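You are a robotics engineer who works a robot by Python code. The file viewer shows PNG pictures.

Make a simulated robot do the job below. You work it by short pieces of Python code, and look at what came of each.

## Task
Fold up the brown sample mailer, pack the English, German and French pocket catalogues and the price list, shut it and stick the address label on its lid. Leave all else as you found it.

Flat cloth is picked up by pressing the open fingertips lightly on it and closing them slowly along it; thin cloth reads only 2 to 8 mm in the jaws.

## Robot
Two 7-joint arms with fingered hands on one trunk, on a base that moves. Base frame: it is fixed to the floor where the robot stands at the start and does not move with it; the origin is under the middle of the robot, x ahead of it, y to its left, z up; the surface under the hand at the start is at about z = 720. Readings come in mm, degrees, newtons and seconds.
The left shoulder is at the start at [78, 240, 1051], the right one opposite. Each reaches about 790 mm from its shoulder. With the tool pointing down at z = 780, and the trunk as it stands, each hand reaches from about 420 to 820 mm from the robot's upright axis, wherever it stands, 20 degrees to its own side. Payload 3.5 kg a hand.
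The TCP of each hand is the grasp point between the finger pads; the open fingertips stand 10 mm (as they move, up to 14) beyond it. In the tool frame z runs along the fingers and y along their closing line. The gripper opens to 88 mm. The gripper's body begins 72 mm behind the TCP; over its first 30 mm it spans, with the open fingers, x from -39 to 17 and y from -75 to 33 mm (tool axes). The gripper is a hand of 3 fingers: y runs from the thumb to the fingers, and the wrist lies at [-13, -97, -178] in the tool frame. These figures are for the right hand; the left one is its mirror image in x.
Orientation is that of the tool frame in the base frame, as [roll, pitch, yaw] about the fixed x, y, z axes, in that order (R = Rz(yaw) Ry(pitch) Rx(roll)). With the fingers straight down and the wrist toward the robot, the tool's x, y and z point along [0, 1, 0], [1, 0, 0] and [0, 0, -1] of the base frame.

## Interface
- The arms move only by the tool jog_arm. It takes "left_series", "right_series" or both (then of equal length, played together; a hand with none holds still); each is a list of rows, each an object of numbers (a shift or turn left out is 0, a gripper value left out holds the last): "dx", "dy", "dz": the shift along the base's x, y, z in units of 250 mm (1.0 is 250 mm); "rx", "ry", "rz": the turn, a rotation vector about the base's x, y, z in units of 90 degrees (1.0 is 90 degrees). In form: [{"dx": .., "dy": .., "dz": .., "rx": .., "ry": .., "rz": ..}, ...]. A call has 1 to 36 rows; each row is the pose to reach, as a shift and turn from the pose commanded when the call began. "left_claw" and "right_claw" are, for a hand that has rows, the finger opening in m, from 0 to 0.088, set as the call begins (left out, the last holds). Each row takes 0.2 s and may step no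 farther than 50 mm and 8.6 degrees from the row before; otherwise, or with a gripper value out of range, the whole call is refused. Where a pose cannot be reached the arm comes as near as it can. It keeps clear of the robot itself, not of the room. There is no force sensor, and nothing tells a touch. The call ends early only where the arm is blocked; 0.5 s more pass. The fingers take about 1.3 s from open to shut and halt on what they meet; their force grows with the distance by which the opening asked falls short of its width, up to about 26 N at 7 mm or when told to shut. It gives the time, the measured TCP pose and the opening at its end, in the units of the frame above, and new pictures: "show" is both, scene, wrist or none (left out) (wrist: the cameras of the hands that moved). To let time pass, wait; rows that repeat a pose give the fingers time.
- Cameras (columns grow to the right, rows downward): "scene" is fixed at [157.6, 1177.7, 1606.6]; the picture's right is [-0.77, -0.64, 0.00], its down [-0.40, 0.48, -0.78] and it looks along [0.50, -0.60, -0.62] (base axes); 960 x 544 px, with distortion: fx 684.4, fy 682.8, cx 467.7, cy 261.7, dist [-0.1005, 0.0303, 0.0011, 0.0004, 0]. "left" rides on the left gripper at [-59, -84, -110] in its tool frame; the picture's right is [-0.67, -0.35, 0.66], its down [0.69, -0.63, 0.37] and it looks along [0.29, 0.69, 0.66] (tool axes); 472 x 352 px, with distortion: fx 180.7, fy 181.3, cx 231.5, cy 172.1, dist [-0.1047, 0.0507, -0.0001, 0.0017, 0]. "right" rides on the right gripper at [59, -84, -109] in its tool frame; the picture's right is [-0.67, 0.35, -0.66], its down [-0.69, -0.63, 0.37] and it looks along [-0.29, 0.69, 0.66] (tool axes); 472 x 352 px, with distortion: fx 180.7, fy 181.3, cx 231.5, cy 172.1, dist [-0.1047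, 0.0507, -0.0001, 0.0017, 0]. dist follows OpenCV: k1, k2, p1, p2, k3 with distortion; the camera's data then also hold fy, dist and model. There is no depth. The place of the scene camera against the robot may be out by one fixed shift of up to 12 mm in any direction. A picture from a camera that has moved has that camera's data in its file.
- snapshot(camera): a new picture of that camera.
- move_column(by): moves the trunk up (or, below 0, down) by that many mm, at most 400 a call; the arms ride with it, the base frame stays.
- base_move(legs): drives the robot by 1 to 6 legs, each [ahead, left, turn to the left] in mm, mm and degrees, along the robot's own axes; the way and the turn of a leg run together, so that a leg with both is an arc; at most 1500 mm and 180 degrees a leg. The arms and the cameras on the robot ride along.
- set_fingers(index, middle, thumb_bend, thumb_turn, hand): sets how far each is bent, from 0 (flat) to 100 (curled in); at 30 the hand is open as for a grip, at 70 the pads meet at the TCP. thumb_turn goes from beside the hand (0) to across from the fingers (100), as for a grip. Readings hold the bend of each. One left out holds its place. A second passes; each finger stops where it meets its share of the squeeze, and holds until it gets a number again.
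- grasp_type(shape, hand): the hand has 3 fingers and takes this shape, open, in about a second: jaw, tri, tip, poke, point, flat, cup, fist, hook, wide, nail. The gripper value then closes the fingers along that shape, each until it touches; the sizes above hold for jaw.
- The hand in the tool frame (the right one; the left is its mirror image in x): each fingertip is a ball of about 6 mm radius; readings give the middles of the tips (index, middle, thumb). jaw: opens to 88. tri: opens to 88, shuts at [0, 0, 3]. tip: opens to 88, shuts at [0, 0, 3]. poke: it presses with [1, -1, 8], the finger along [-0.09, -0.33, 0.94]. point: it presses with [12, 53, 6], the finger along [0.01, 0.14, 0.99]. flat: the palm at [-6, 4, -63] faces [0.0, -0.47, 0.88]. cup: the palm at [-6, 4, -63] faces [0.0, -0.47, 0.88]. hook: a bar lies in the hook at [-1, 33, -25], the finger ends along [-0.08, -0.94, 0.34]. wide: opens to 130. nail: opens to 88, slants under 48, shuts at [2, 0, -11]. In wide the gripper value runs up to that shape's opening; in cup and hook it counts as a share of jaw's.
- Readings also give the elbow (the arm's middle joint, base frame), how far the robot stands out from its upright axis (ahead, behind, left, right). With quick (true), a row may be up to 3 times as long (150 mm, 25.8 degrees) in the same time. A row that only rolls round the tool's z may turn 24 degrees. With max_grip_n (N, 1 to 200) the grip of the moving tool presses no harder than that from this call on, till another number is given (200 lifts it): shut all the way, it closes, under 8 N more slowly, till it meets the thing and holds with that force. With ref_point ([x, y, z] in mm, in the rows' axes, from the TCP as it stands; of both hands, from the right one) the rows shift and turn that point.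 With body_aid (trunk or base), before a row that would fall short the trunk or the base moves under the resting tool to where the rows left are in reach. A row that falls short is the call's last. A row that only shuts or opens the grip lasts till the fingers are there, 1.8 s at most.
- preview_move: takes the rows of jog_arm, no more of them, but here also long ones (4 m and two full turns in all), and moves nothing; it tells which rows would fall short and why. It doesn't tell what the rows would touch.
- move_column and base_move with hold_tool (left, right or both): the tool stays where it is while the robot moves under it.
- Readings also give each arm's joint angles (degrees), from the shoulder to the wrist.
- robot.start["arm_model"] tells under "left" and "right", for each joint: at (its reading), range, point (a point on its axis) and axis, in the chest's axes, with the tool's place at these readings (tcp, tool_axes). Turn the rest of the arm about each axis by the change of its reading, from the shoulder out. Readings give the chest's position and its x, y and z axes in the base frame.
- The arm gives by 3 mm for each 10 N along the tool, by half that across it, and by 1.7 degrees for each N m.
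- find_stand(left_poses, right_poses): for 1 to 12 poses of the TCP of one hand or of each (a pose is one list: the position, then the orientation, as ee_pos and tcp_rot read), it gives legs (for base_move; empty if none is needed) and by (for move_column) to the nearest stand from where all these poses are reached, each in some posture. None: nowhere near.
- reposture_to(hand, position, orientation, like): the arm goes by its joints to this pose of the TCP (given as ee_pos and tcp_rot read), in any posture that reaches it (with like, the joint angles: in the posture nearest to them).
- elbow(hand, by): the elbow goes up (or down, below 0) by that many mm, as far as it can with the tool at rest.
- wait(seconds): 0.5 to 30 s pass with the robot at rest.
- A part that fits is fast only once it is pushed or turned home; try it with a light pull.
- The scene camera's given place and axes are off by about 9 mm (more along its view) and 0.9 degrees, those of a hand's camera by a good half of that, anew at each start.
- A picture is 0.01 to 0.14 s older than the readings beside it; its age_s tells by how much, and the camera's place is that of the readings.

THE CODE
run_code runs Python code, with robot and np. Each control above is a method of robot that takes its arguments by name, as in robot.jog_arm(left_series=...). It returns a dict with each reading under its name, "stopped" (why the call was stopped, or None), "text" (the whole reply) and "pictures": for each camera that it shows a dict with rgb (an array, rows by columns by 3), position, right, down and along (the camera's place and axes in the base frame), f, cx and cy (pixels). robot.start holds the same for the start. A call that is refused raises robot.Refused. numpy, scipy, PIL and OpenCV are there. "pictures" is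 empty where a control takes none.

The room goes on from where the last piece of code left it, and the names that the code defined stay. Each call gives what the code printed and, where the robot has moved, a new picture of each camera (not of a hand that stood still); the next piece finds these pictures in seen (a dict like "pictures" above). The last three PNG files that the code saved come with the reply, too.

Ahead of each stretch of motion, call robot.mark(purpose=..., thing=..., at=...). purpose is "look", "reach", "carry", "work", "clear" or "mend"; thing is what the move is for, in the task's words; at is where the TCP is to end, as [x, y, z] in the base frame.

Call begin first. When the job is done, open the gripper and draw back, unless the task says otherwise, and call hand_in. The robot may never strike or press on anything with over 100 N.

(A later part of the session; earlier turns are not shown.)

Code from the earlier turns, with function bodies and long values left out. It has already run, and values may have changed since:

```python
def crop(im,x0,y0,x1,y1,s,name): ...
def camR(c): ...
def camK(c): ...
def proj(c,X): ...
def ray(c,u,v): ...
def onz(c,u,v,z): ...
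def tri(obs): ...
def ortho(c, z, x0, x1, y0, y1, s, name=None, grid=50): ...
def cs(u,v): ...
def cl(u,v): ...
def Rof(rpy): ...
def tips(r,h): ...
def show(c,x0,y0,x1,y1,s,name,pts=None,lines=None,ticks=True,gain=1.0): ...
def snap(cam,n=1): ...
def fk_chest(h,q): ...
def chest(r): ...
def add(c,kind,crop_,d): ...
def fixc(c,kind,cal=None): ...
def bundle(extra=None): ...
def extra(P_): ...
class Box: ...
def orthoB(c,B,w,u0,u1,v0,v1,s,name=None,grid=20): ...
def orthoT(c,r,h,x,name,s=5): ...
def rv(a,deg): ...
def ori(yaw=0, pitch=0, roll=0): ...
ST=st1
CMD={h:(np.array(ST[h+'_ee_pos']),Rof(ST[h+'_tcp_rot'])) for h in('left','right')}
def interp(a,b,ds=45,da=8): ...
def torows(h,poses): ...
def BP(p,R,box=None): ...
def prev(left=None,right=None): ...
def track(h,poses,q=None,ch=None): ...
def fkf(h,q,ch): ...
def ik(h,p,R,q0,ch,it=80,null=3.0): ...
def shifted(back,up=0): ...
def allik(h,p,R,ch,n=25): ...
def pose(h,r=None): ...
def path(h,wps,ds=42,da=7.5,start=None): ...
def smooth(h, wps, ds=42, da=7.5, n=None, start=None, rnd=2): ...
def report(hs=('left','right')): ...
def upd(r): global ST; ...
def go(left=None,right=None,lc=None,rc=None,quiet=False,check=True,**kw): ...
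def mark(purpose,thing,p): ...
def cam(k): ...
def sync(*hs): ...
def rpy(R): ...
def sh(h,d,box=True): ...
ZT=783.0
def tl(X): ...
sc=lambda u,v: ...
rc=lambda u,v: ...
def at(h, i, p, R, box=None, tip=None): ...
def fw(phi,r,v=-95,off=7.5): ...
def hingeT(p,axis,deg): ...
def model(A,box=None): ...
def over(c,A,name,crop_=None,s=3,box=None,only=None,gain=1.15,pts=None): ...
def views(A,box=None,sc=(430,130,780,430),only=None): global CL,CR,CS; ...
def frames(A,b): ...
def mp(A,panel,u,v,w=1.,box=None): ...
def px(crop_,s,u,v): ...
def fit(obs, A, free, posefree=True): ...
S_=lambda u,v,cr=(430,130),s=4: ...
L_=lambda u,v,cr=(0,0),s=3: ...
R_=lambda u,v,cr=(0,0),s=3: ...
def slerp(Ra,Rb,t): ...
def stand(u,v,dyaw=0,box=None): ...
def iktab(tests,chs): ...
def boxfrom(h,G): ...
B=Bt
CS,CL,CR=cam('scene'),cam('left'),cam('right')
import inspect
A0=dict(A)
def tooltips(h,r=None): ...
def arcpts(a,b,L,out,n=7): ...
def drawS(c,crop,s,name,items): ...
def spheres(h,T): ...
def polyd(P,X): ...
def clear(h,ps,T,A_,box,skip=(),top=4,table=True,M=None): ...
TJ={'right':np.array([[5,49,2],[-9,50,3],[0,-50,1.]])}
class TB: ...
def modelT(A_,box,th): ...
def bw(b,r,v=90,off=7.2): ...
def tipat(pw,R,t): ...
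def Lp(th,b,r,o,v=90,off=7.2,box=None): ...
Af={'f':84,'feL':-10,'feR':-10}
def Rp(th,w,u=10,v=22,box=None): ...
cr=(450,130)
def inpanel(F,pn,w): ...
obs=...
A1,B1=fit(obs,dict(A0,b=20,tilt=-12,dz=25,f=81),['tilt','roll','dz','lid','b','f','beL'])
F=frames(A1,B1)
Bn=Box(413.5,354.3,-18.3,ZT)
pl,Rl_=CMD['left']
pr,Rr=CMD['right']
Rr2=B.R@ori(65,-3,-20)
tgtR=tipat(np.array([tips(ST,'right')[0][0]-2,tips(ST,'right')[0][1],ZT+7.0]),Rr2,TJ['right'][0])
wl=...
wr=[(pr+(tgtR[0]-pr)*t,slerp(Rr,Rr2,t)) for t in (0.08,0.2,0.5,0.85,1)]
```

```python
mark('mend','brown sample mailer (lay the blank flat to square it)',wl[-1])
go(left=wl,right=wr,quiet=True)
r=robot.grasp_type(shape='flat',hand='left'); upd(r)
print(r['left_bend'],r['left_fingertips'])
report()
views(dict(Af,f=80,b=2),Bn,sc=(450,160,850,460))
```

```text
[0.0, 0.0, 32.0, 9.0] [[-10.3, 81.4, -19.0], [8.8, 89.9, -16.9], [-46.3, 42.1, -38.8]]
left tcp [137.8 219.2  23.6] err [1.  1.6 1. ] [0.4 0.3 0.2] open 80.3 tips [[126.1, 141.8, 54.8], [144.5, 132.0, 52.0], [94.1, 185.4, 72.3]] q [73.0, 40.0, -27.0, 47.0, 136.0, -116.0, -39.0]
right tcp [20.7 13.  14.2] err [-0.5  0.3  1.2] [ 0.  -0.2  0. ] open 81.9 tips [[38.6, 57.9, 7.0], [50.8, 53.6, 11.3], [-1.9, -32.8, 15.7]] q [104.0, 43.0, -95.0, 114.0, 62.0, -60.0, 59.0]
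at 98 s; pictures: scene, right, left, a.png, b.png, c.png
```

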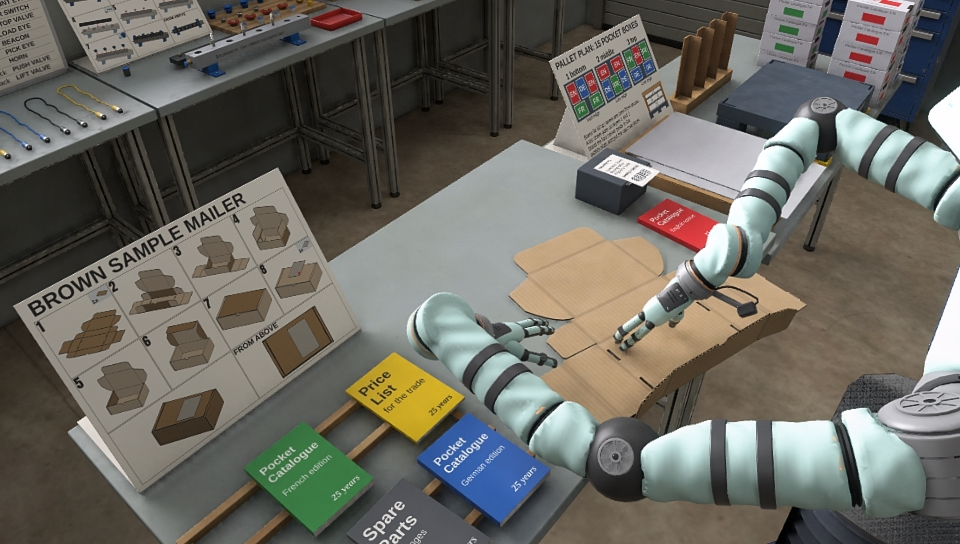

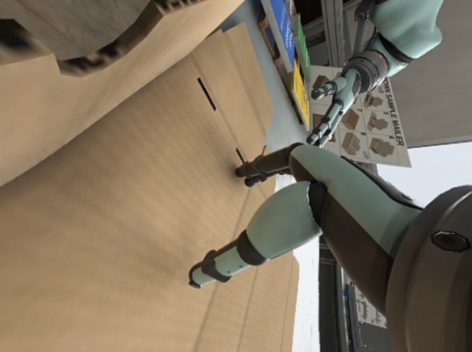

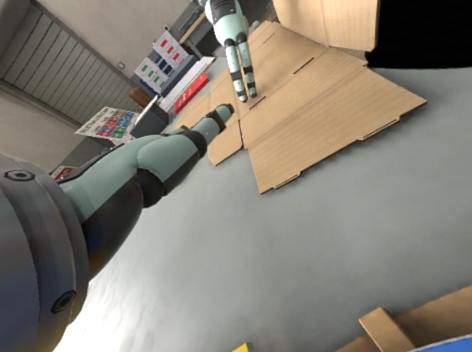

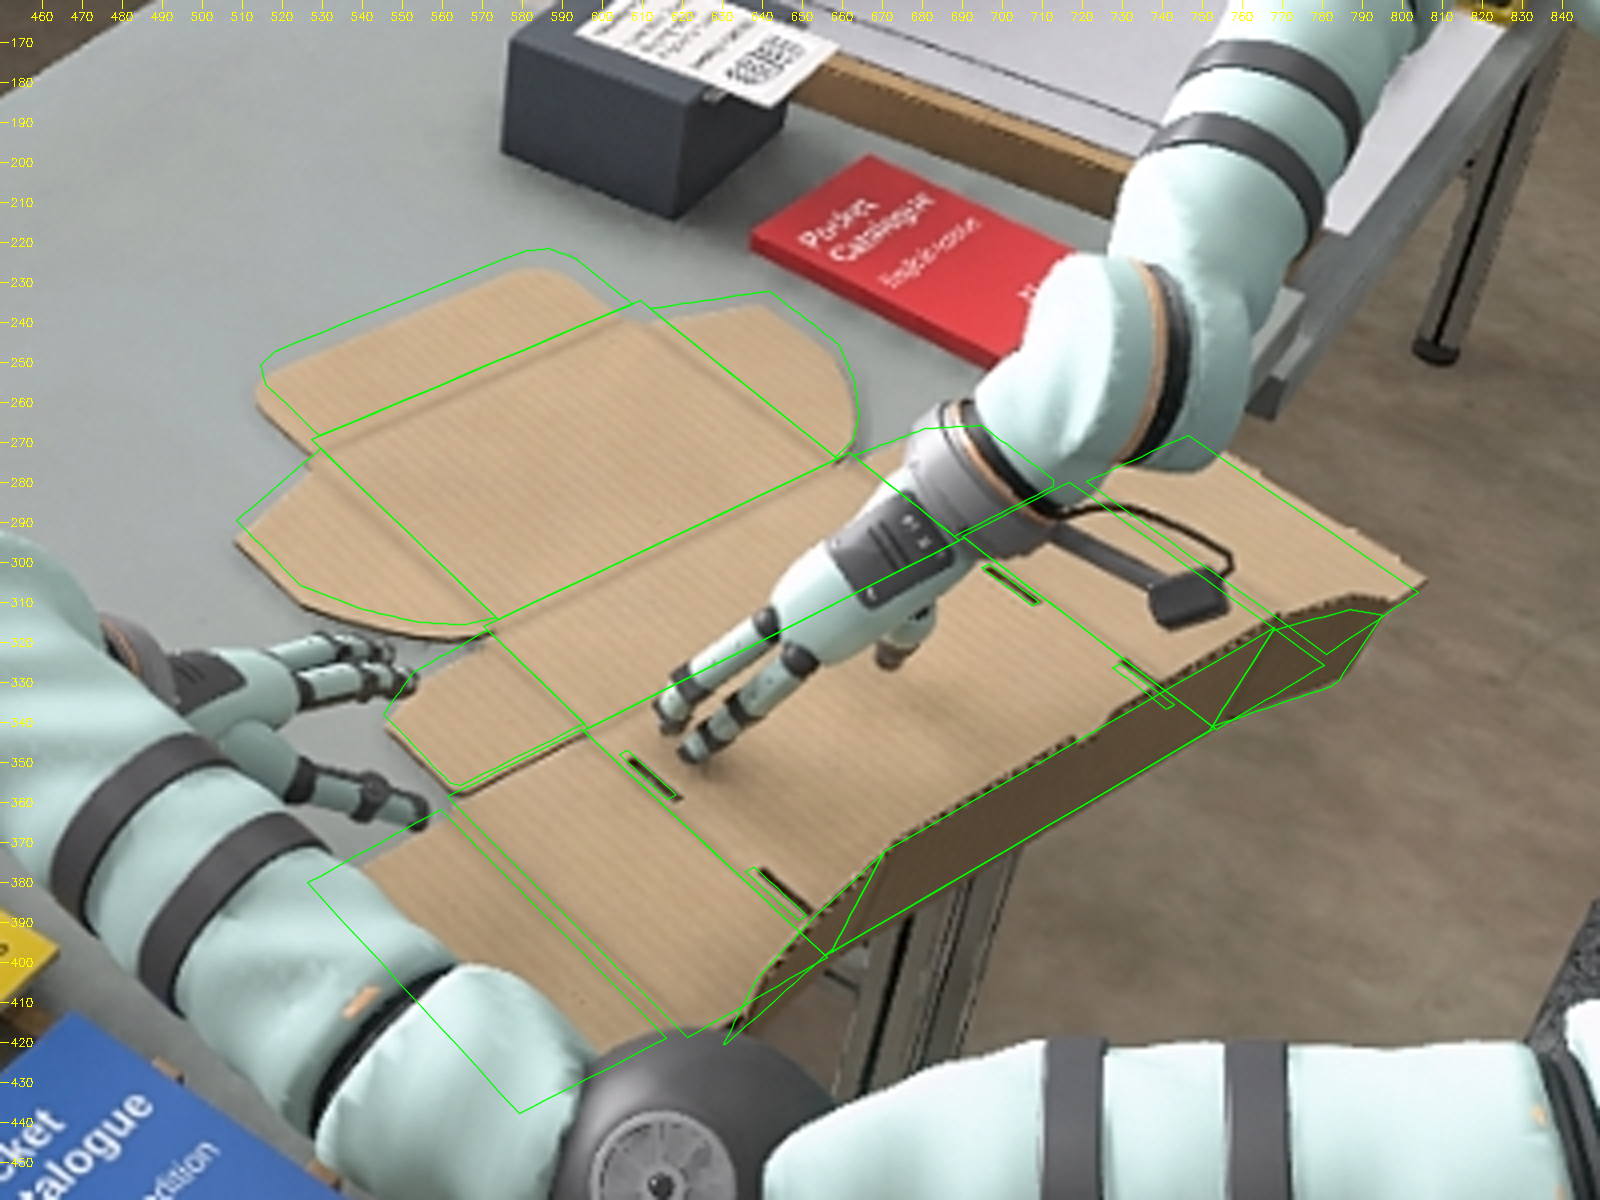

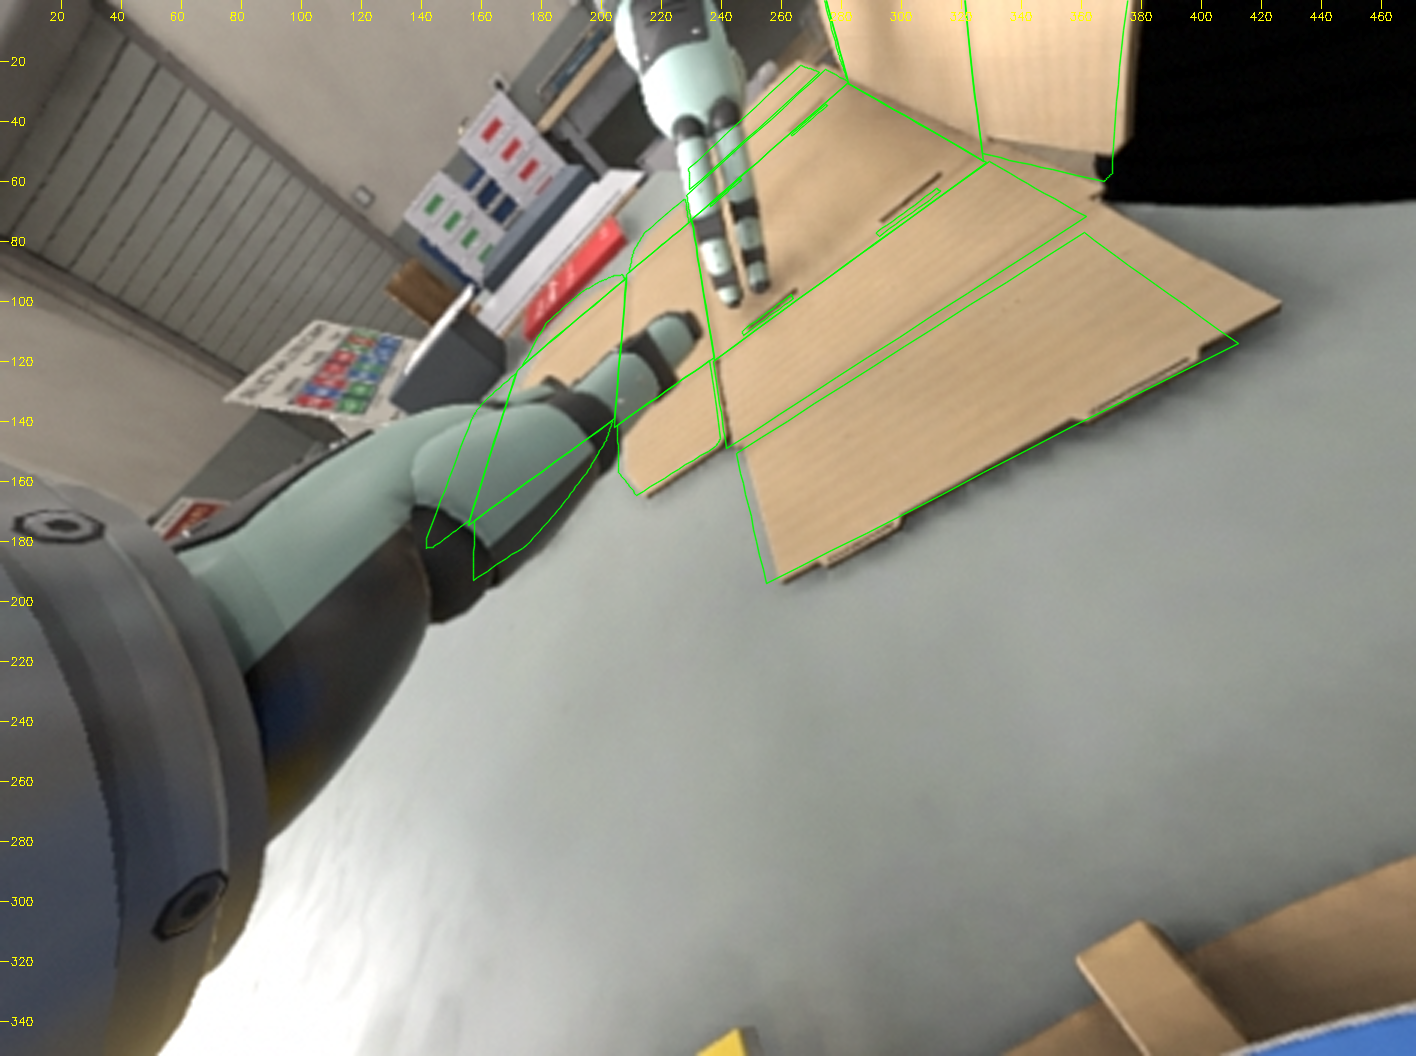

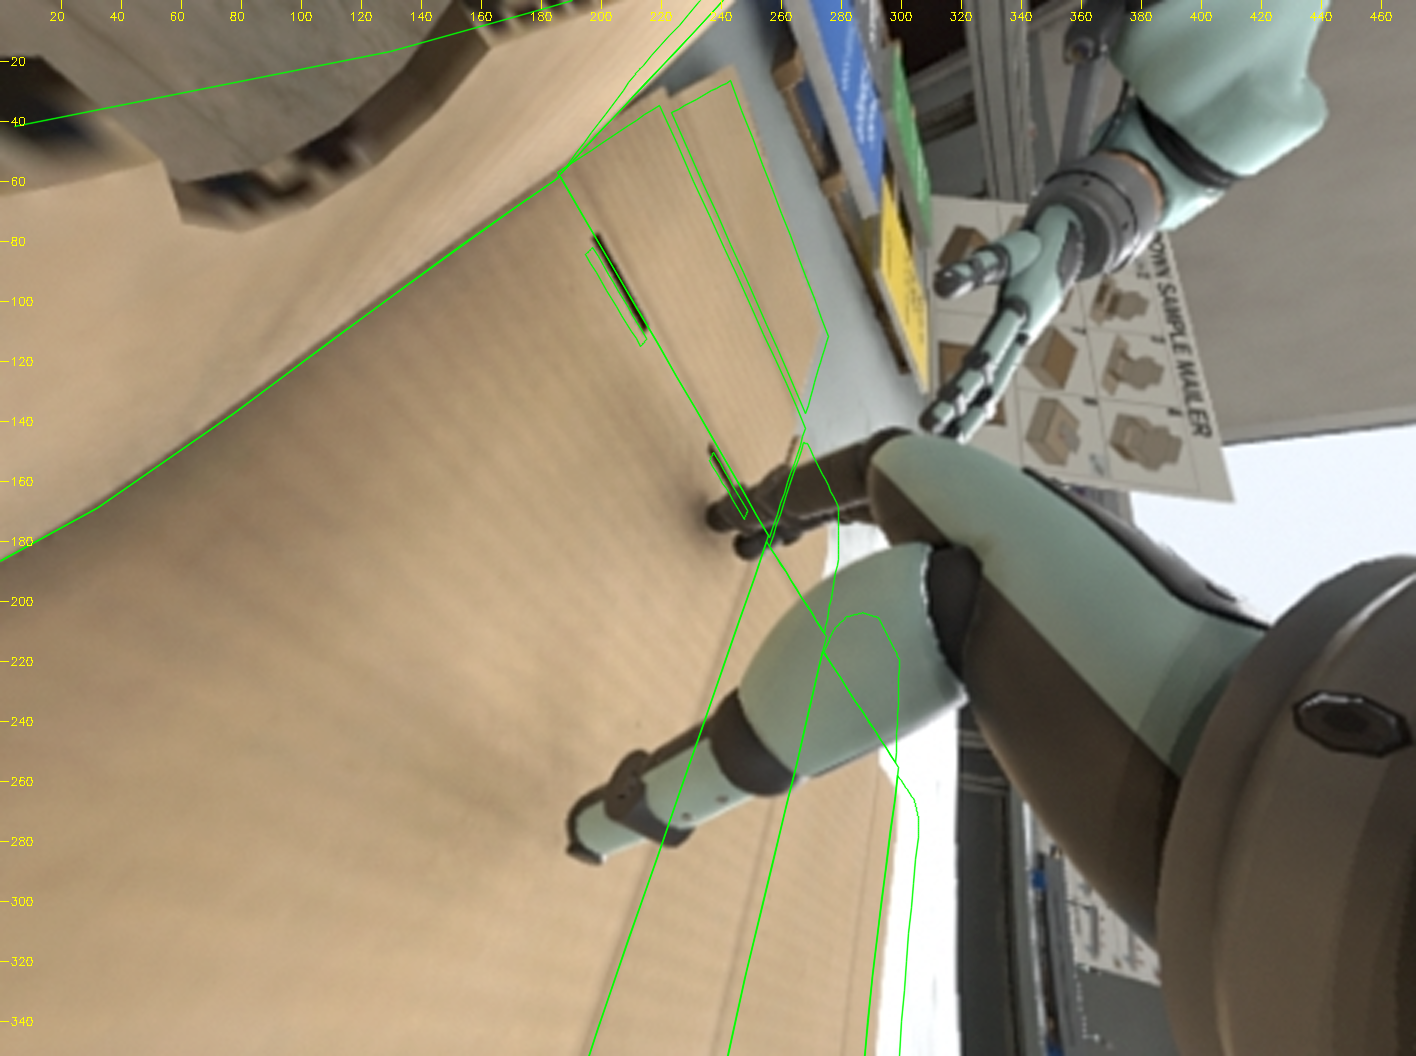

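```python
cr=(450,160)
obs=[(*S_(628,755,cr),'base',(52.5,104)),(*S_(681,799,cr),'base',(23,104)),(*S_(760,869,cr),'base',(-23,104)),
(*S_(986,565,cr),'base',(52.5,-104)),(*S_(1039,603,cr),'base',(23,-104)),(*S_(1122,659,cr),'base',(-23,-104)),
(*L_(745,331),'base',(52.5,104)),(*L_(796,291),'base',(23,104)),(*L_(882,222),'base',(-23,104)),(*L_(941,174),'base',(-52.5,104)),
(*R_(596,235),'base',(-52.5,104)),(*R_(645,331),'base',(-23,104)),(*R_(710,446),'base',(23,104)),
(*S_(312,457,cr),'lid',(278.5,97)),(*S_(236,543,cr),'lfL',(262,159))]
A1,B1=fit(obs[:-1],dict(f=80,b=0,feL=-10,feR=-10),[])
for nm,(c,u,v) in {'iL far':L_(783,581),'iL near':L_(1281,306),'iR near':S_(1426,581,cr),'iL near R':R_(735,66)}.items():
    print(nm,B1.L(onz(c,u,v,ZT+1.5)).round(1))
print(upd(robot.wait(seconds=0.5)) if False else '')
```

```text
shift [-21.6 -13.1 -17.5] pose [411.4 353.9 783. ] -17.5 {} res [0.7 1.  1.2 0.  1.  2.5 1.9 0.4 2.1 3.3 4.7 2.7 1.8 1. ]
Traceback (most recent call last):
  File "code85", line 8, in <module>
    for nm,(c,u,v) in {'iL far':L_(783,581),'iL near':L_(1281,306),'iR near':S_(1426,581,cr),'iL near R':R_(735,66)}.items():
           ^^^^^^^
ValueError: not enough values to unpack (expected 3, got 2)
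at 98 s; pictures: none, as the robot has not moved
```

```python
print(type(L_(1,1)[0]),L_(783,581)[1])
for nm,(c,uv) in {'iL far':L_(783,581),'iL near':L_(1281,306),'iR near':S_(1426,581,cr),'iL near R':R_(735,66),'slotL':L_(941,174),'slotR':R_(596,235)}.items():
    print(nm,B1.L(onz(c,uv[0],uv[1],ZT+1.5)).round(1))
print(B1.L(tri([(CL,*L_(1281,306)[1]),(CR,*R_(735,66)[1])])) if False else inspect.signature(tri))
print(CL['position'],CR['position'],CL.get('age_s'))
A2,B2_=fit(obs[:-1]+[(*L_(783,581),'iL',(68,252.5)),(*L_(1281,306),'iL',(-68,252.5)),(*R_(735,66),'iL',(-68,252.5)),(*S_(1426,581,cr),'iR',(-68,-252.5))],dict(f=80,b=0,feL=-10,feR=-10,tilt=0,roll=0,dz=0),['tilt','roll','dz','b'])
views(A2,B2_,sc=(450,160,850,460))
```

```text
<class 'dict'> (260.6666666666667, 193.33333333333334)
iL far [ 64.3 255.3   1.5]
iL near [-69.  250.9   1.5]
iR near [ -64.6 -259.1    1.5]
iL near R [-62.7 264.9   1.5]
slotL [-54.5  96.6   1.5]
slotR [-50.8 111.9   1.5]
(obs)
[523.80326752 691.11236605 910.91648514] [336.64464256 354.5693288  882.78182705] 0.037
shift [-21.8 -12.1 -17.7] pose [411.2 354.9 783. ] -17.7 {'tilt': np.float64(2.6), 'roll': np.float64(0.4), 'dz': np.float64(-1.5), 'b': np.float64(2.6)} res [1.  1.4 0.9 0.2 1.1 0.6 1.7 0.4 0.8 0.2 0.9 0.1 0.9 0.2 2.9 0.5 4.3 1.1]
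at 98 s; pictures: a.png, b.png, c.png
```

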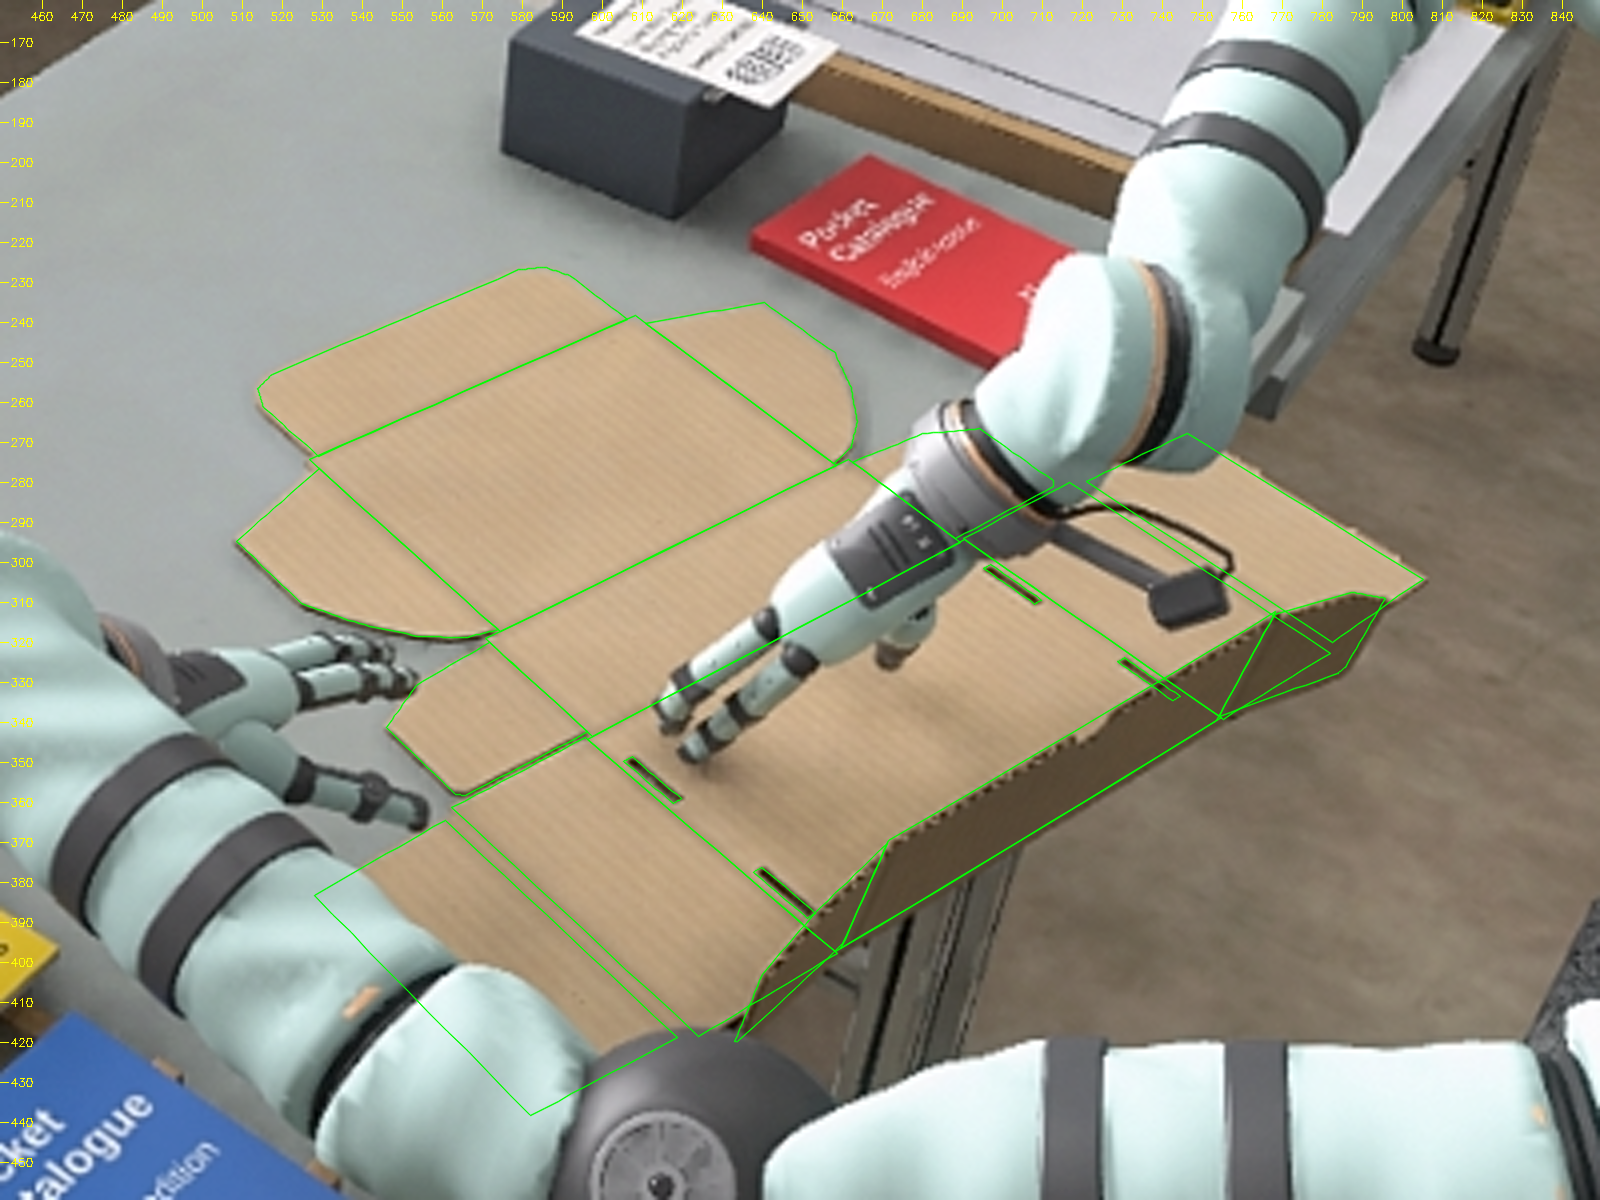

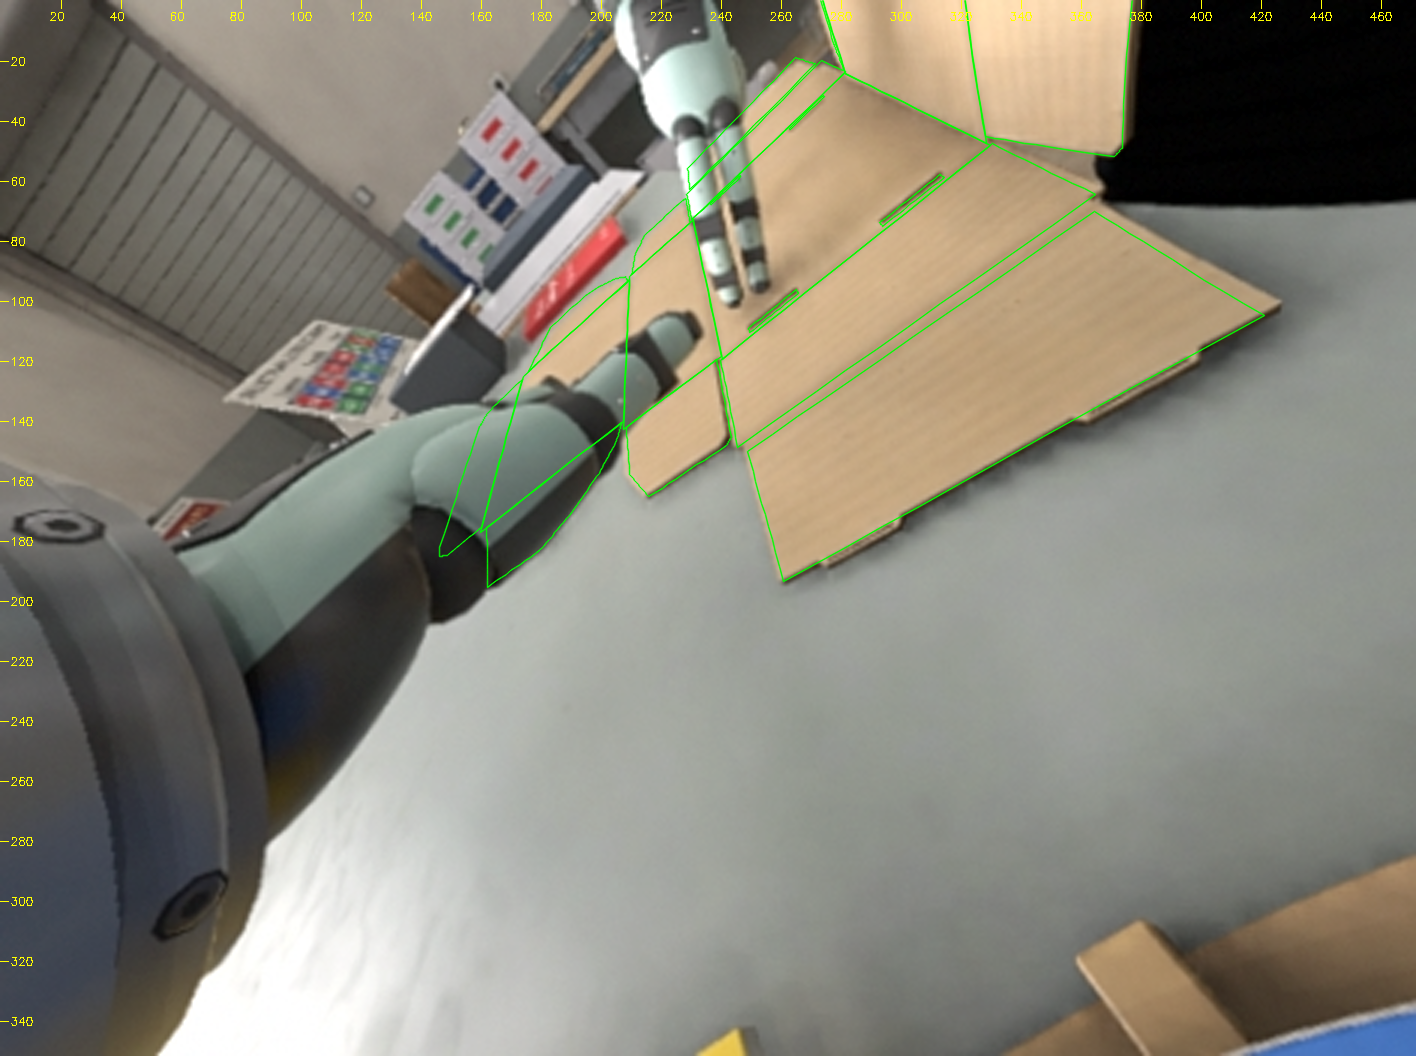

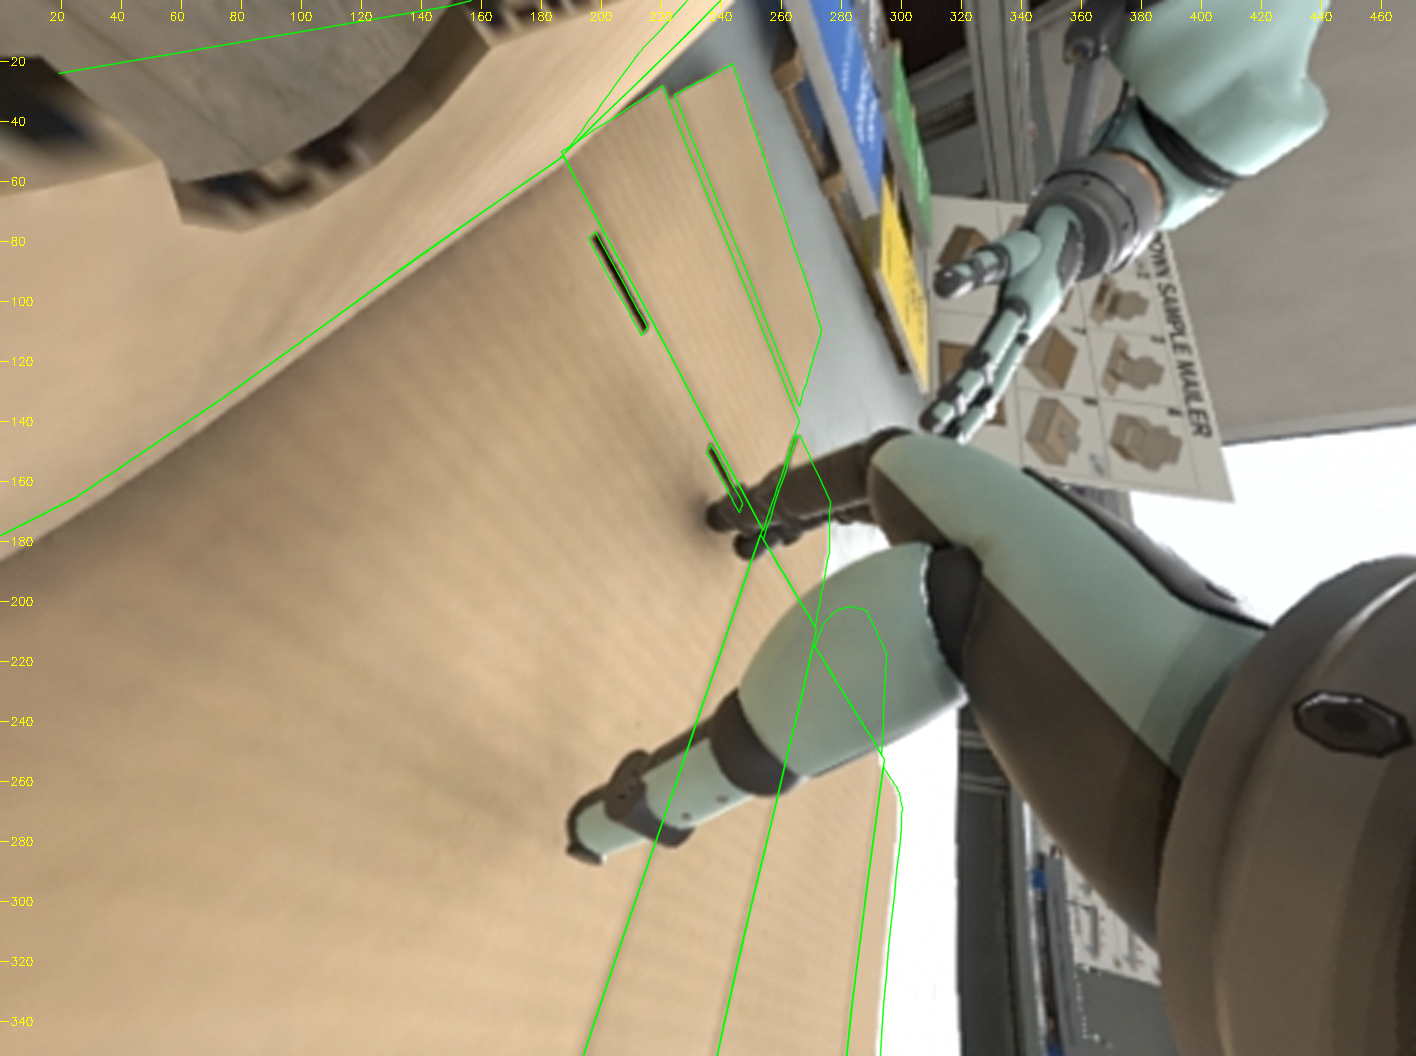

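```python
for nm,(u,v) in {'NL':(999,362),'FL':(752,232),'FR':(870,155),'NR':(1115,270)}.items():
    c,uv=S_(u,v,cr); print(nm,onz(c,uv[0],uv[1],794).round())
Bn=Box(411.2,354.9,-17.7,ZT)
TF=np.array([[-10.3,81.4,-19],[8.8,89.9,-16.9],[-46.3,42.1,-38.8]])
sync('left')
piv=tips(ST,'right')[0].copy(); piv[2]=0
Rp_=ori(-95,10,4)
def rotp(pw,a): return piv+rv([0,0,1],a)@(np.array(pw)-piv)
st=Bn.W((68+4.5,222,6.0))
wps=[tipat(Bn.W((84,222,20)),Rp_,TF[0]),tipat(Bn.W((82,222,6.2)),Rp_,TF[0])]
w=smooth('left',wps)
w+=[tipat(rotp(st,a),Rp_,TF[0]) for a in (0,3.5,7,10.5,13,14)]
for ps in w: print(B.L(ps[0]+ps[1]@TF[0]).round(1),clear('left',ps,TF,dict(Af,f=80),Bn,top=3))
print(prev(left=w))
print(rotp(Bn.o,14),rotp(Bn.W((68,-255,0)),14))
```

```text
NL [486. 112. 794.]
FL [631.  90. 794.]
FR [617. -12. 794.]
NR [473.   5. 794.]
[126.  152.7  43.1] [(35.5, 'table', 'mid7'), (40.1, 'beL', 'mid7'), (41.1, 'iL', 'idx7')]
[125.5 170.8  21.3] [(15.3, 'table', 'idx7'), (20.3, 'iL', 'idx7'), (38.7, 'beL', 'mid7')]
[123.8 174.5   6.2] [(0.2, 'table', 'idx7'), (8.5, 'iL', 'th7'), (37.0, 'oL', 'idx7')]
[114.8 177.3   6. ] [(0.0, 'table', 'idx7'), (0.9, 'iL', 'idx7'), (35.8, 'oL', 'idx7')]
[107.3 181.8   6. ] [(-2.0, 'iL', 'idx7'), (-0.0, 'table', 'idx7'), (35.5, 'oL', 'mid7')]
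[ 99.6 185.7   6. ] [(-2.0, 'iL', 'idx7'), (-0.0, 'table', 'idx7'), (35.2, 'oL', 'mid7')]
[ 91.7 189.2   6. ] [(-2.0, 'iL', 'idx7'), (0.0, 'table', 'idx7'), (35.9, 'oL', 'mid7')]
[ 85.9 191.4   6. ] [(-2.0, 'iL', 'idx7'), (0.0, 'table', 'idx7'), (36.2, 'oL', 'mid7')]
[ 83.6 192.2   6. ] [(-2.0, 'iL', 'idx7'), (-0.0, 'table', 'idx7'), (36.3, 'oL', 'mid7')]
every row is in reach
left fingertips at the last pose, as now bent (base frame): [[516.0, 559.0, 791.0], [534.0, 549.0, 791.0], [483.0, 604.0, 800.0]]
[429.93529107 342.37745967 783.        ] [481.33781451  83.52078005 783.        ]
at 98 s; pictures: scene
```

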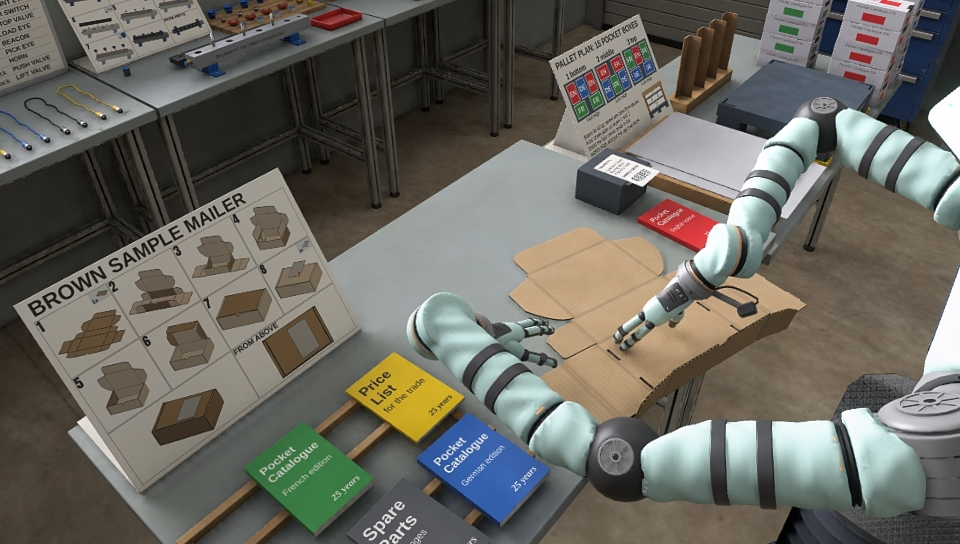

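```python
st=Bn.W((68+4.5,222,5.0))
wps=[tipat(Bn.W((84,222,20)),Rp_,TF[0]),tipat(Bn.W((82,222,5.2)),Rp_,TF[0])]
w=smooth('left',wps)+[tipat(rotp(st,a),Rp_,TF[0]) for a in (0,3.5,7,10,12,12.5)]
mark('mend','brown sample mailer (square the blank)',w[-1])
go(left=w,quiet=True)
report()
c=rotp(Bn.o,12.5); Bn=Box(c[0],c[1],-5.2,ZT)
views(dict(Af,f=80,b=1),Bn,sc=(450,160,850,460))
```

```text
left tcp [105.3 266.2 -26.3] err [-1.  -0.3  0.7] [-0.  -0.3  0.1] open 80.3 tips [[87.1, 191.4, 8.2], [104.3, 180.4, 6.5], [64.7, 229.2, 17.5]] q [56.0, 46.0, -19.0, 62.0, 132.0, -108.0, -52.0]
right tcp [20.7 13.2 14.2] err [-0.5  0.5  1.2] [ 0.  -0.2  0. ] open 81.9 tips [[38.6, 58.1, 7.0], [50.8, 53.8, 11.3], [-1.9, -32.6, 15.7]] q [104.0, 43.0, -95.0, 114.0, 62.0, -60.0, 58.0]
at 100 s; pictures: scene, left, a.png, b.png, c.png
```

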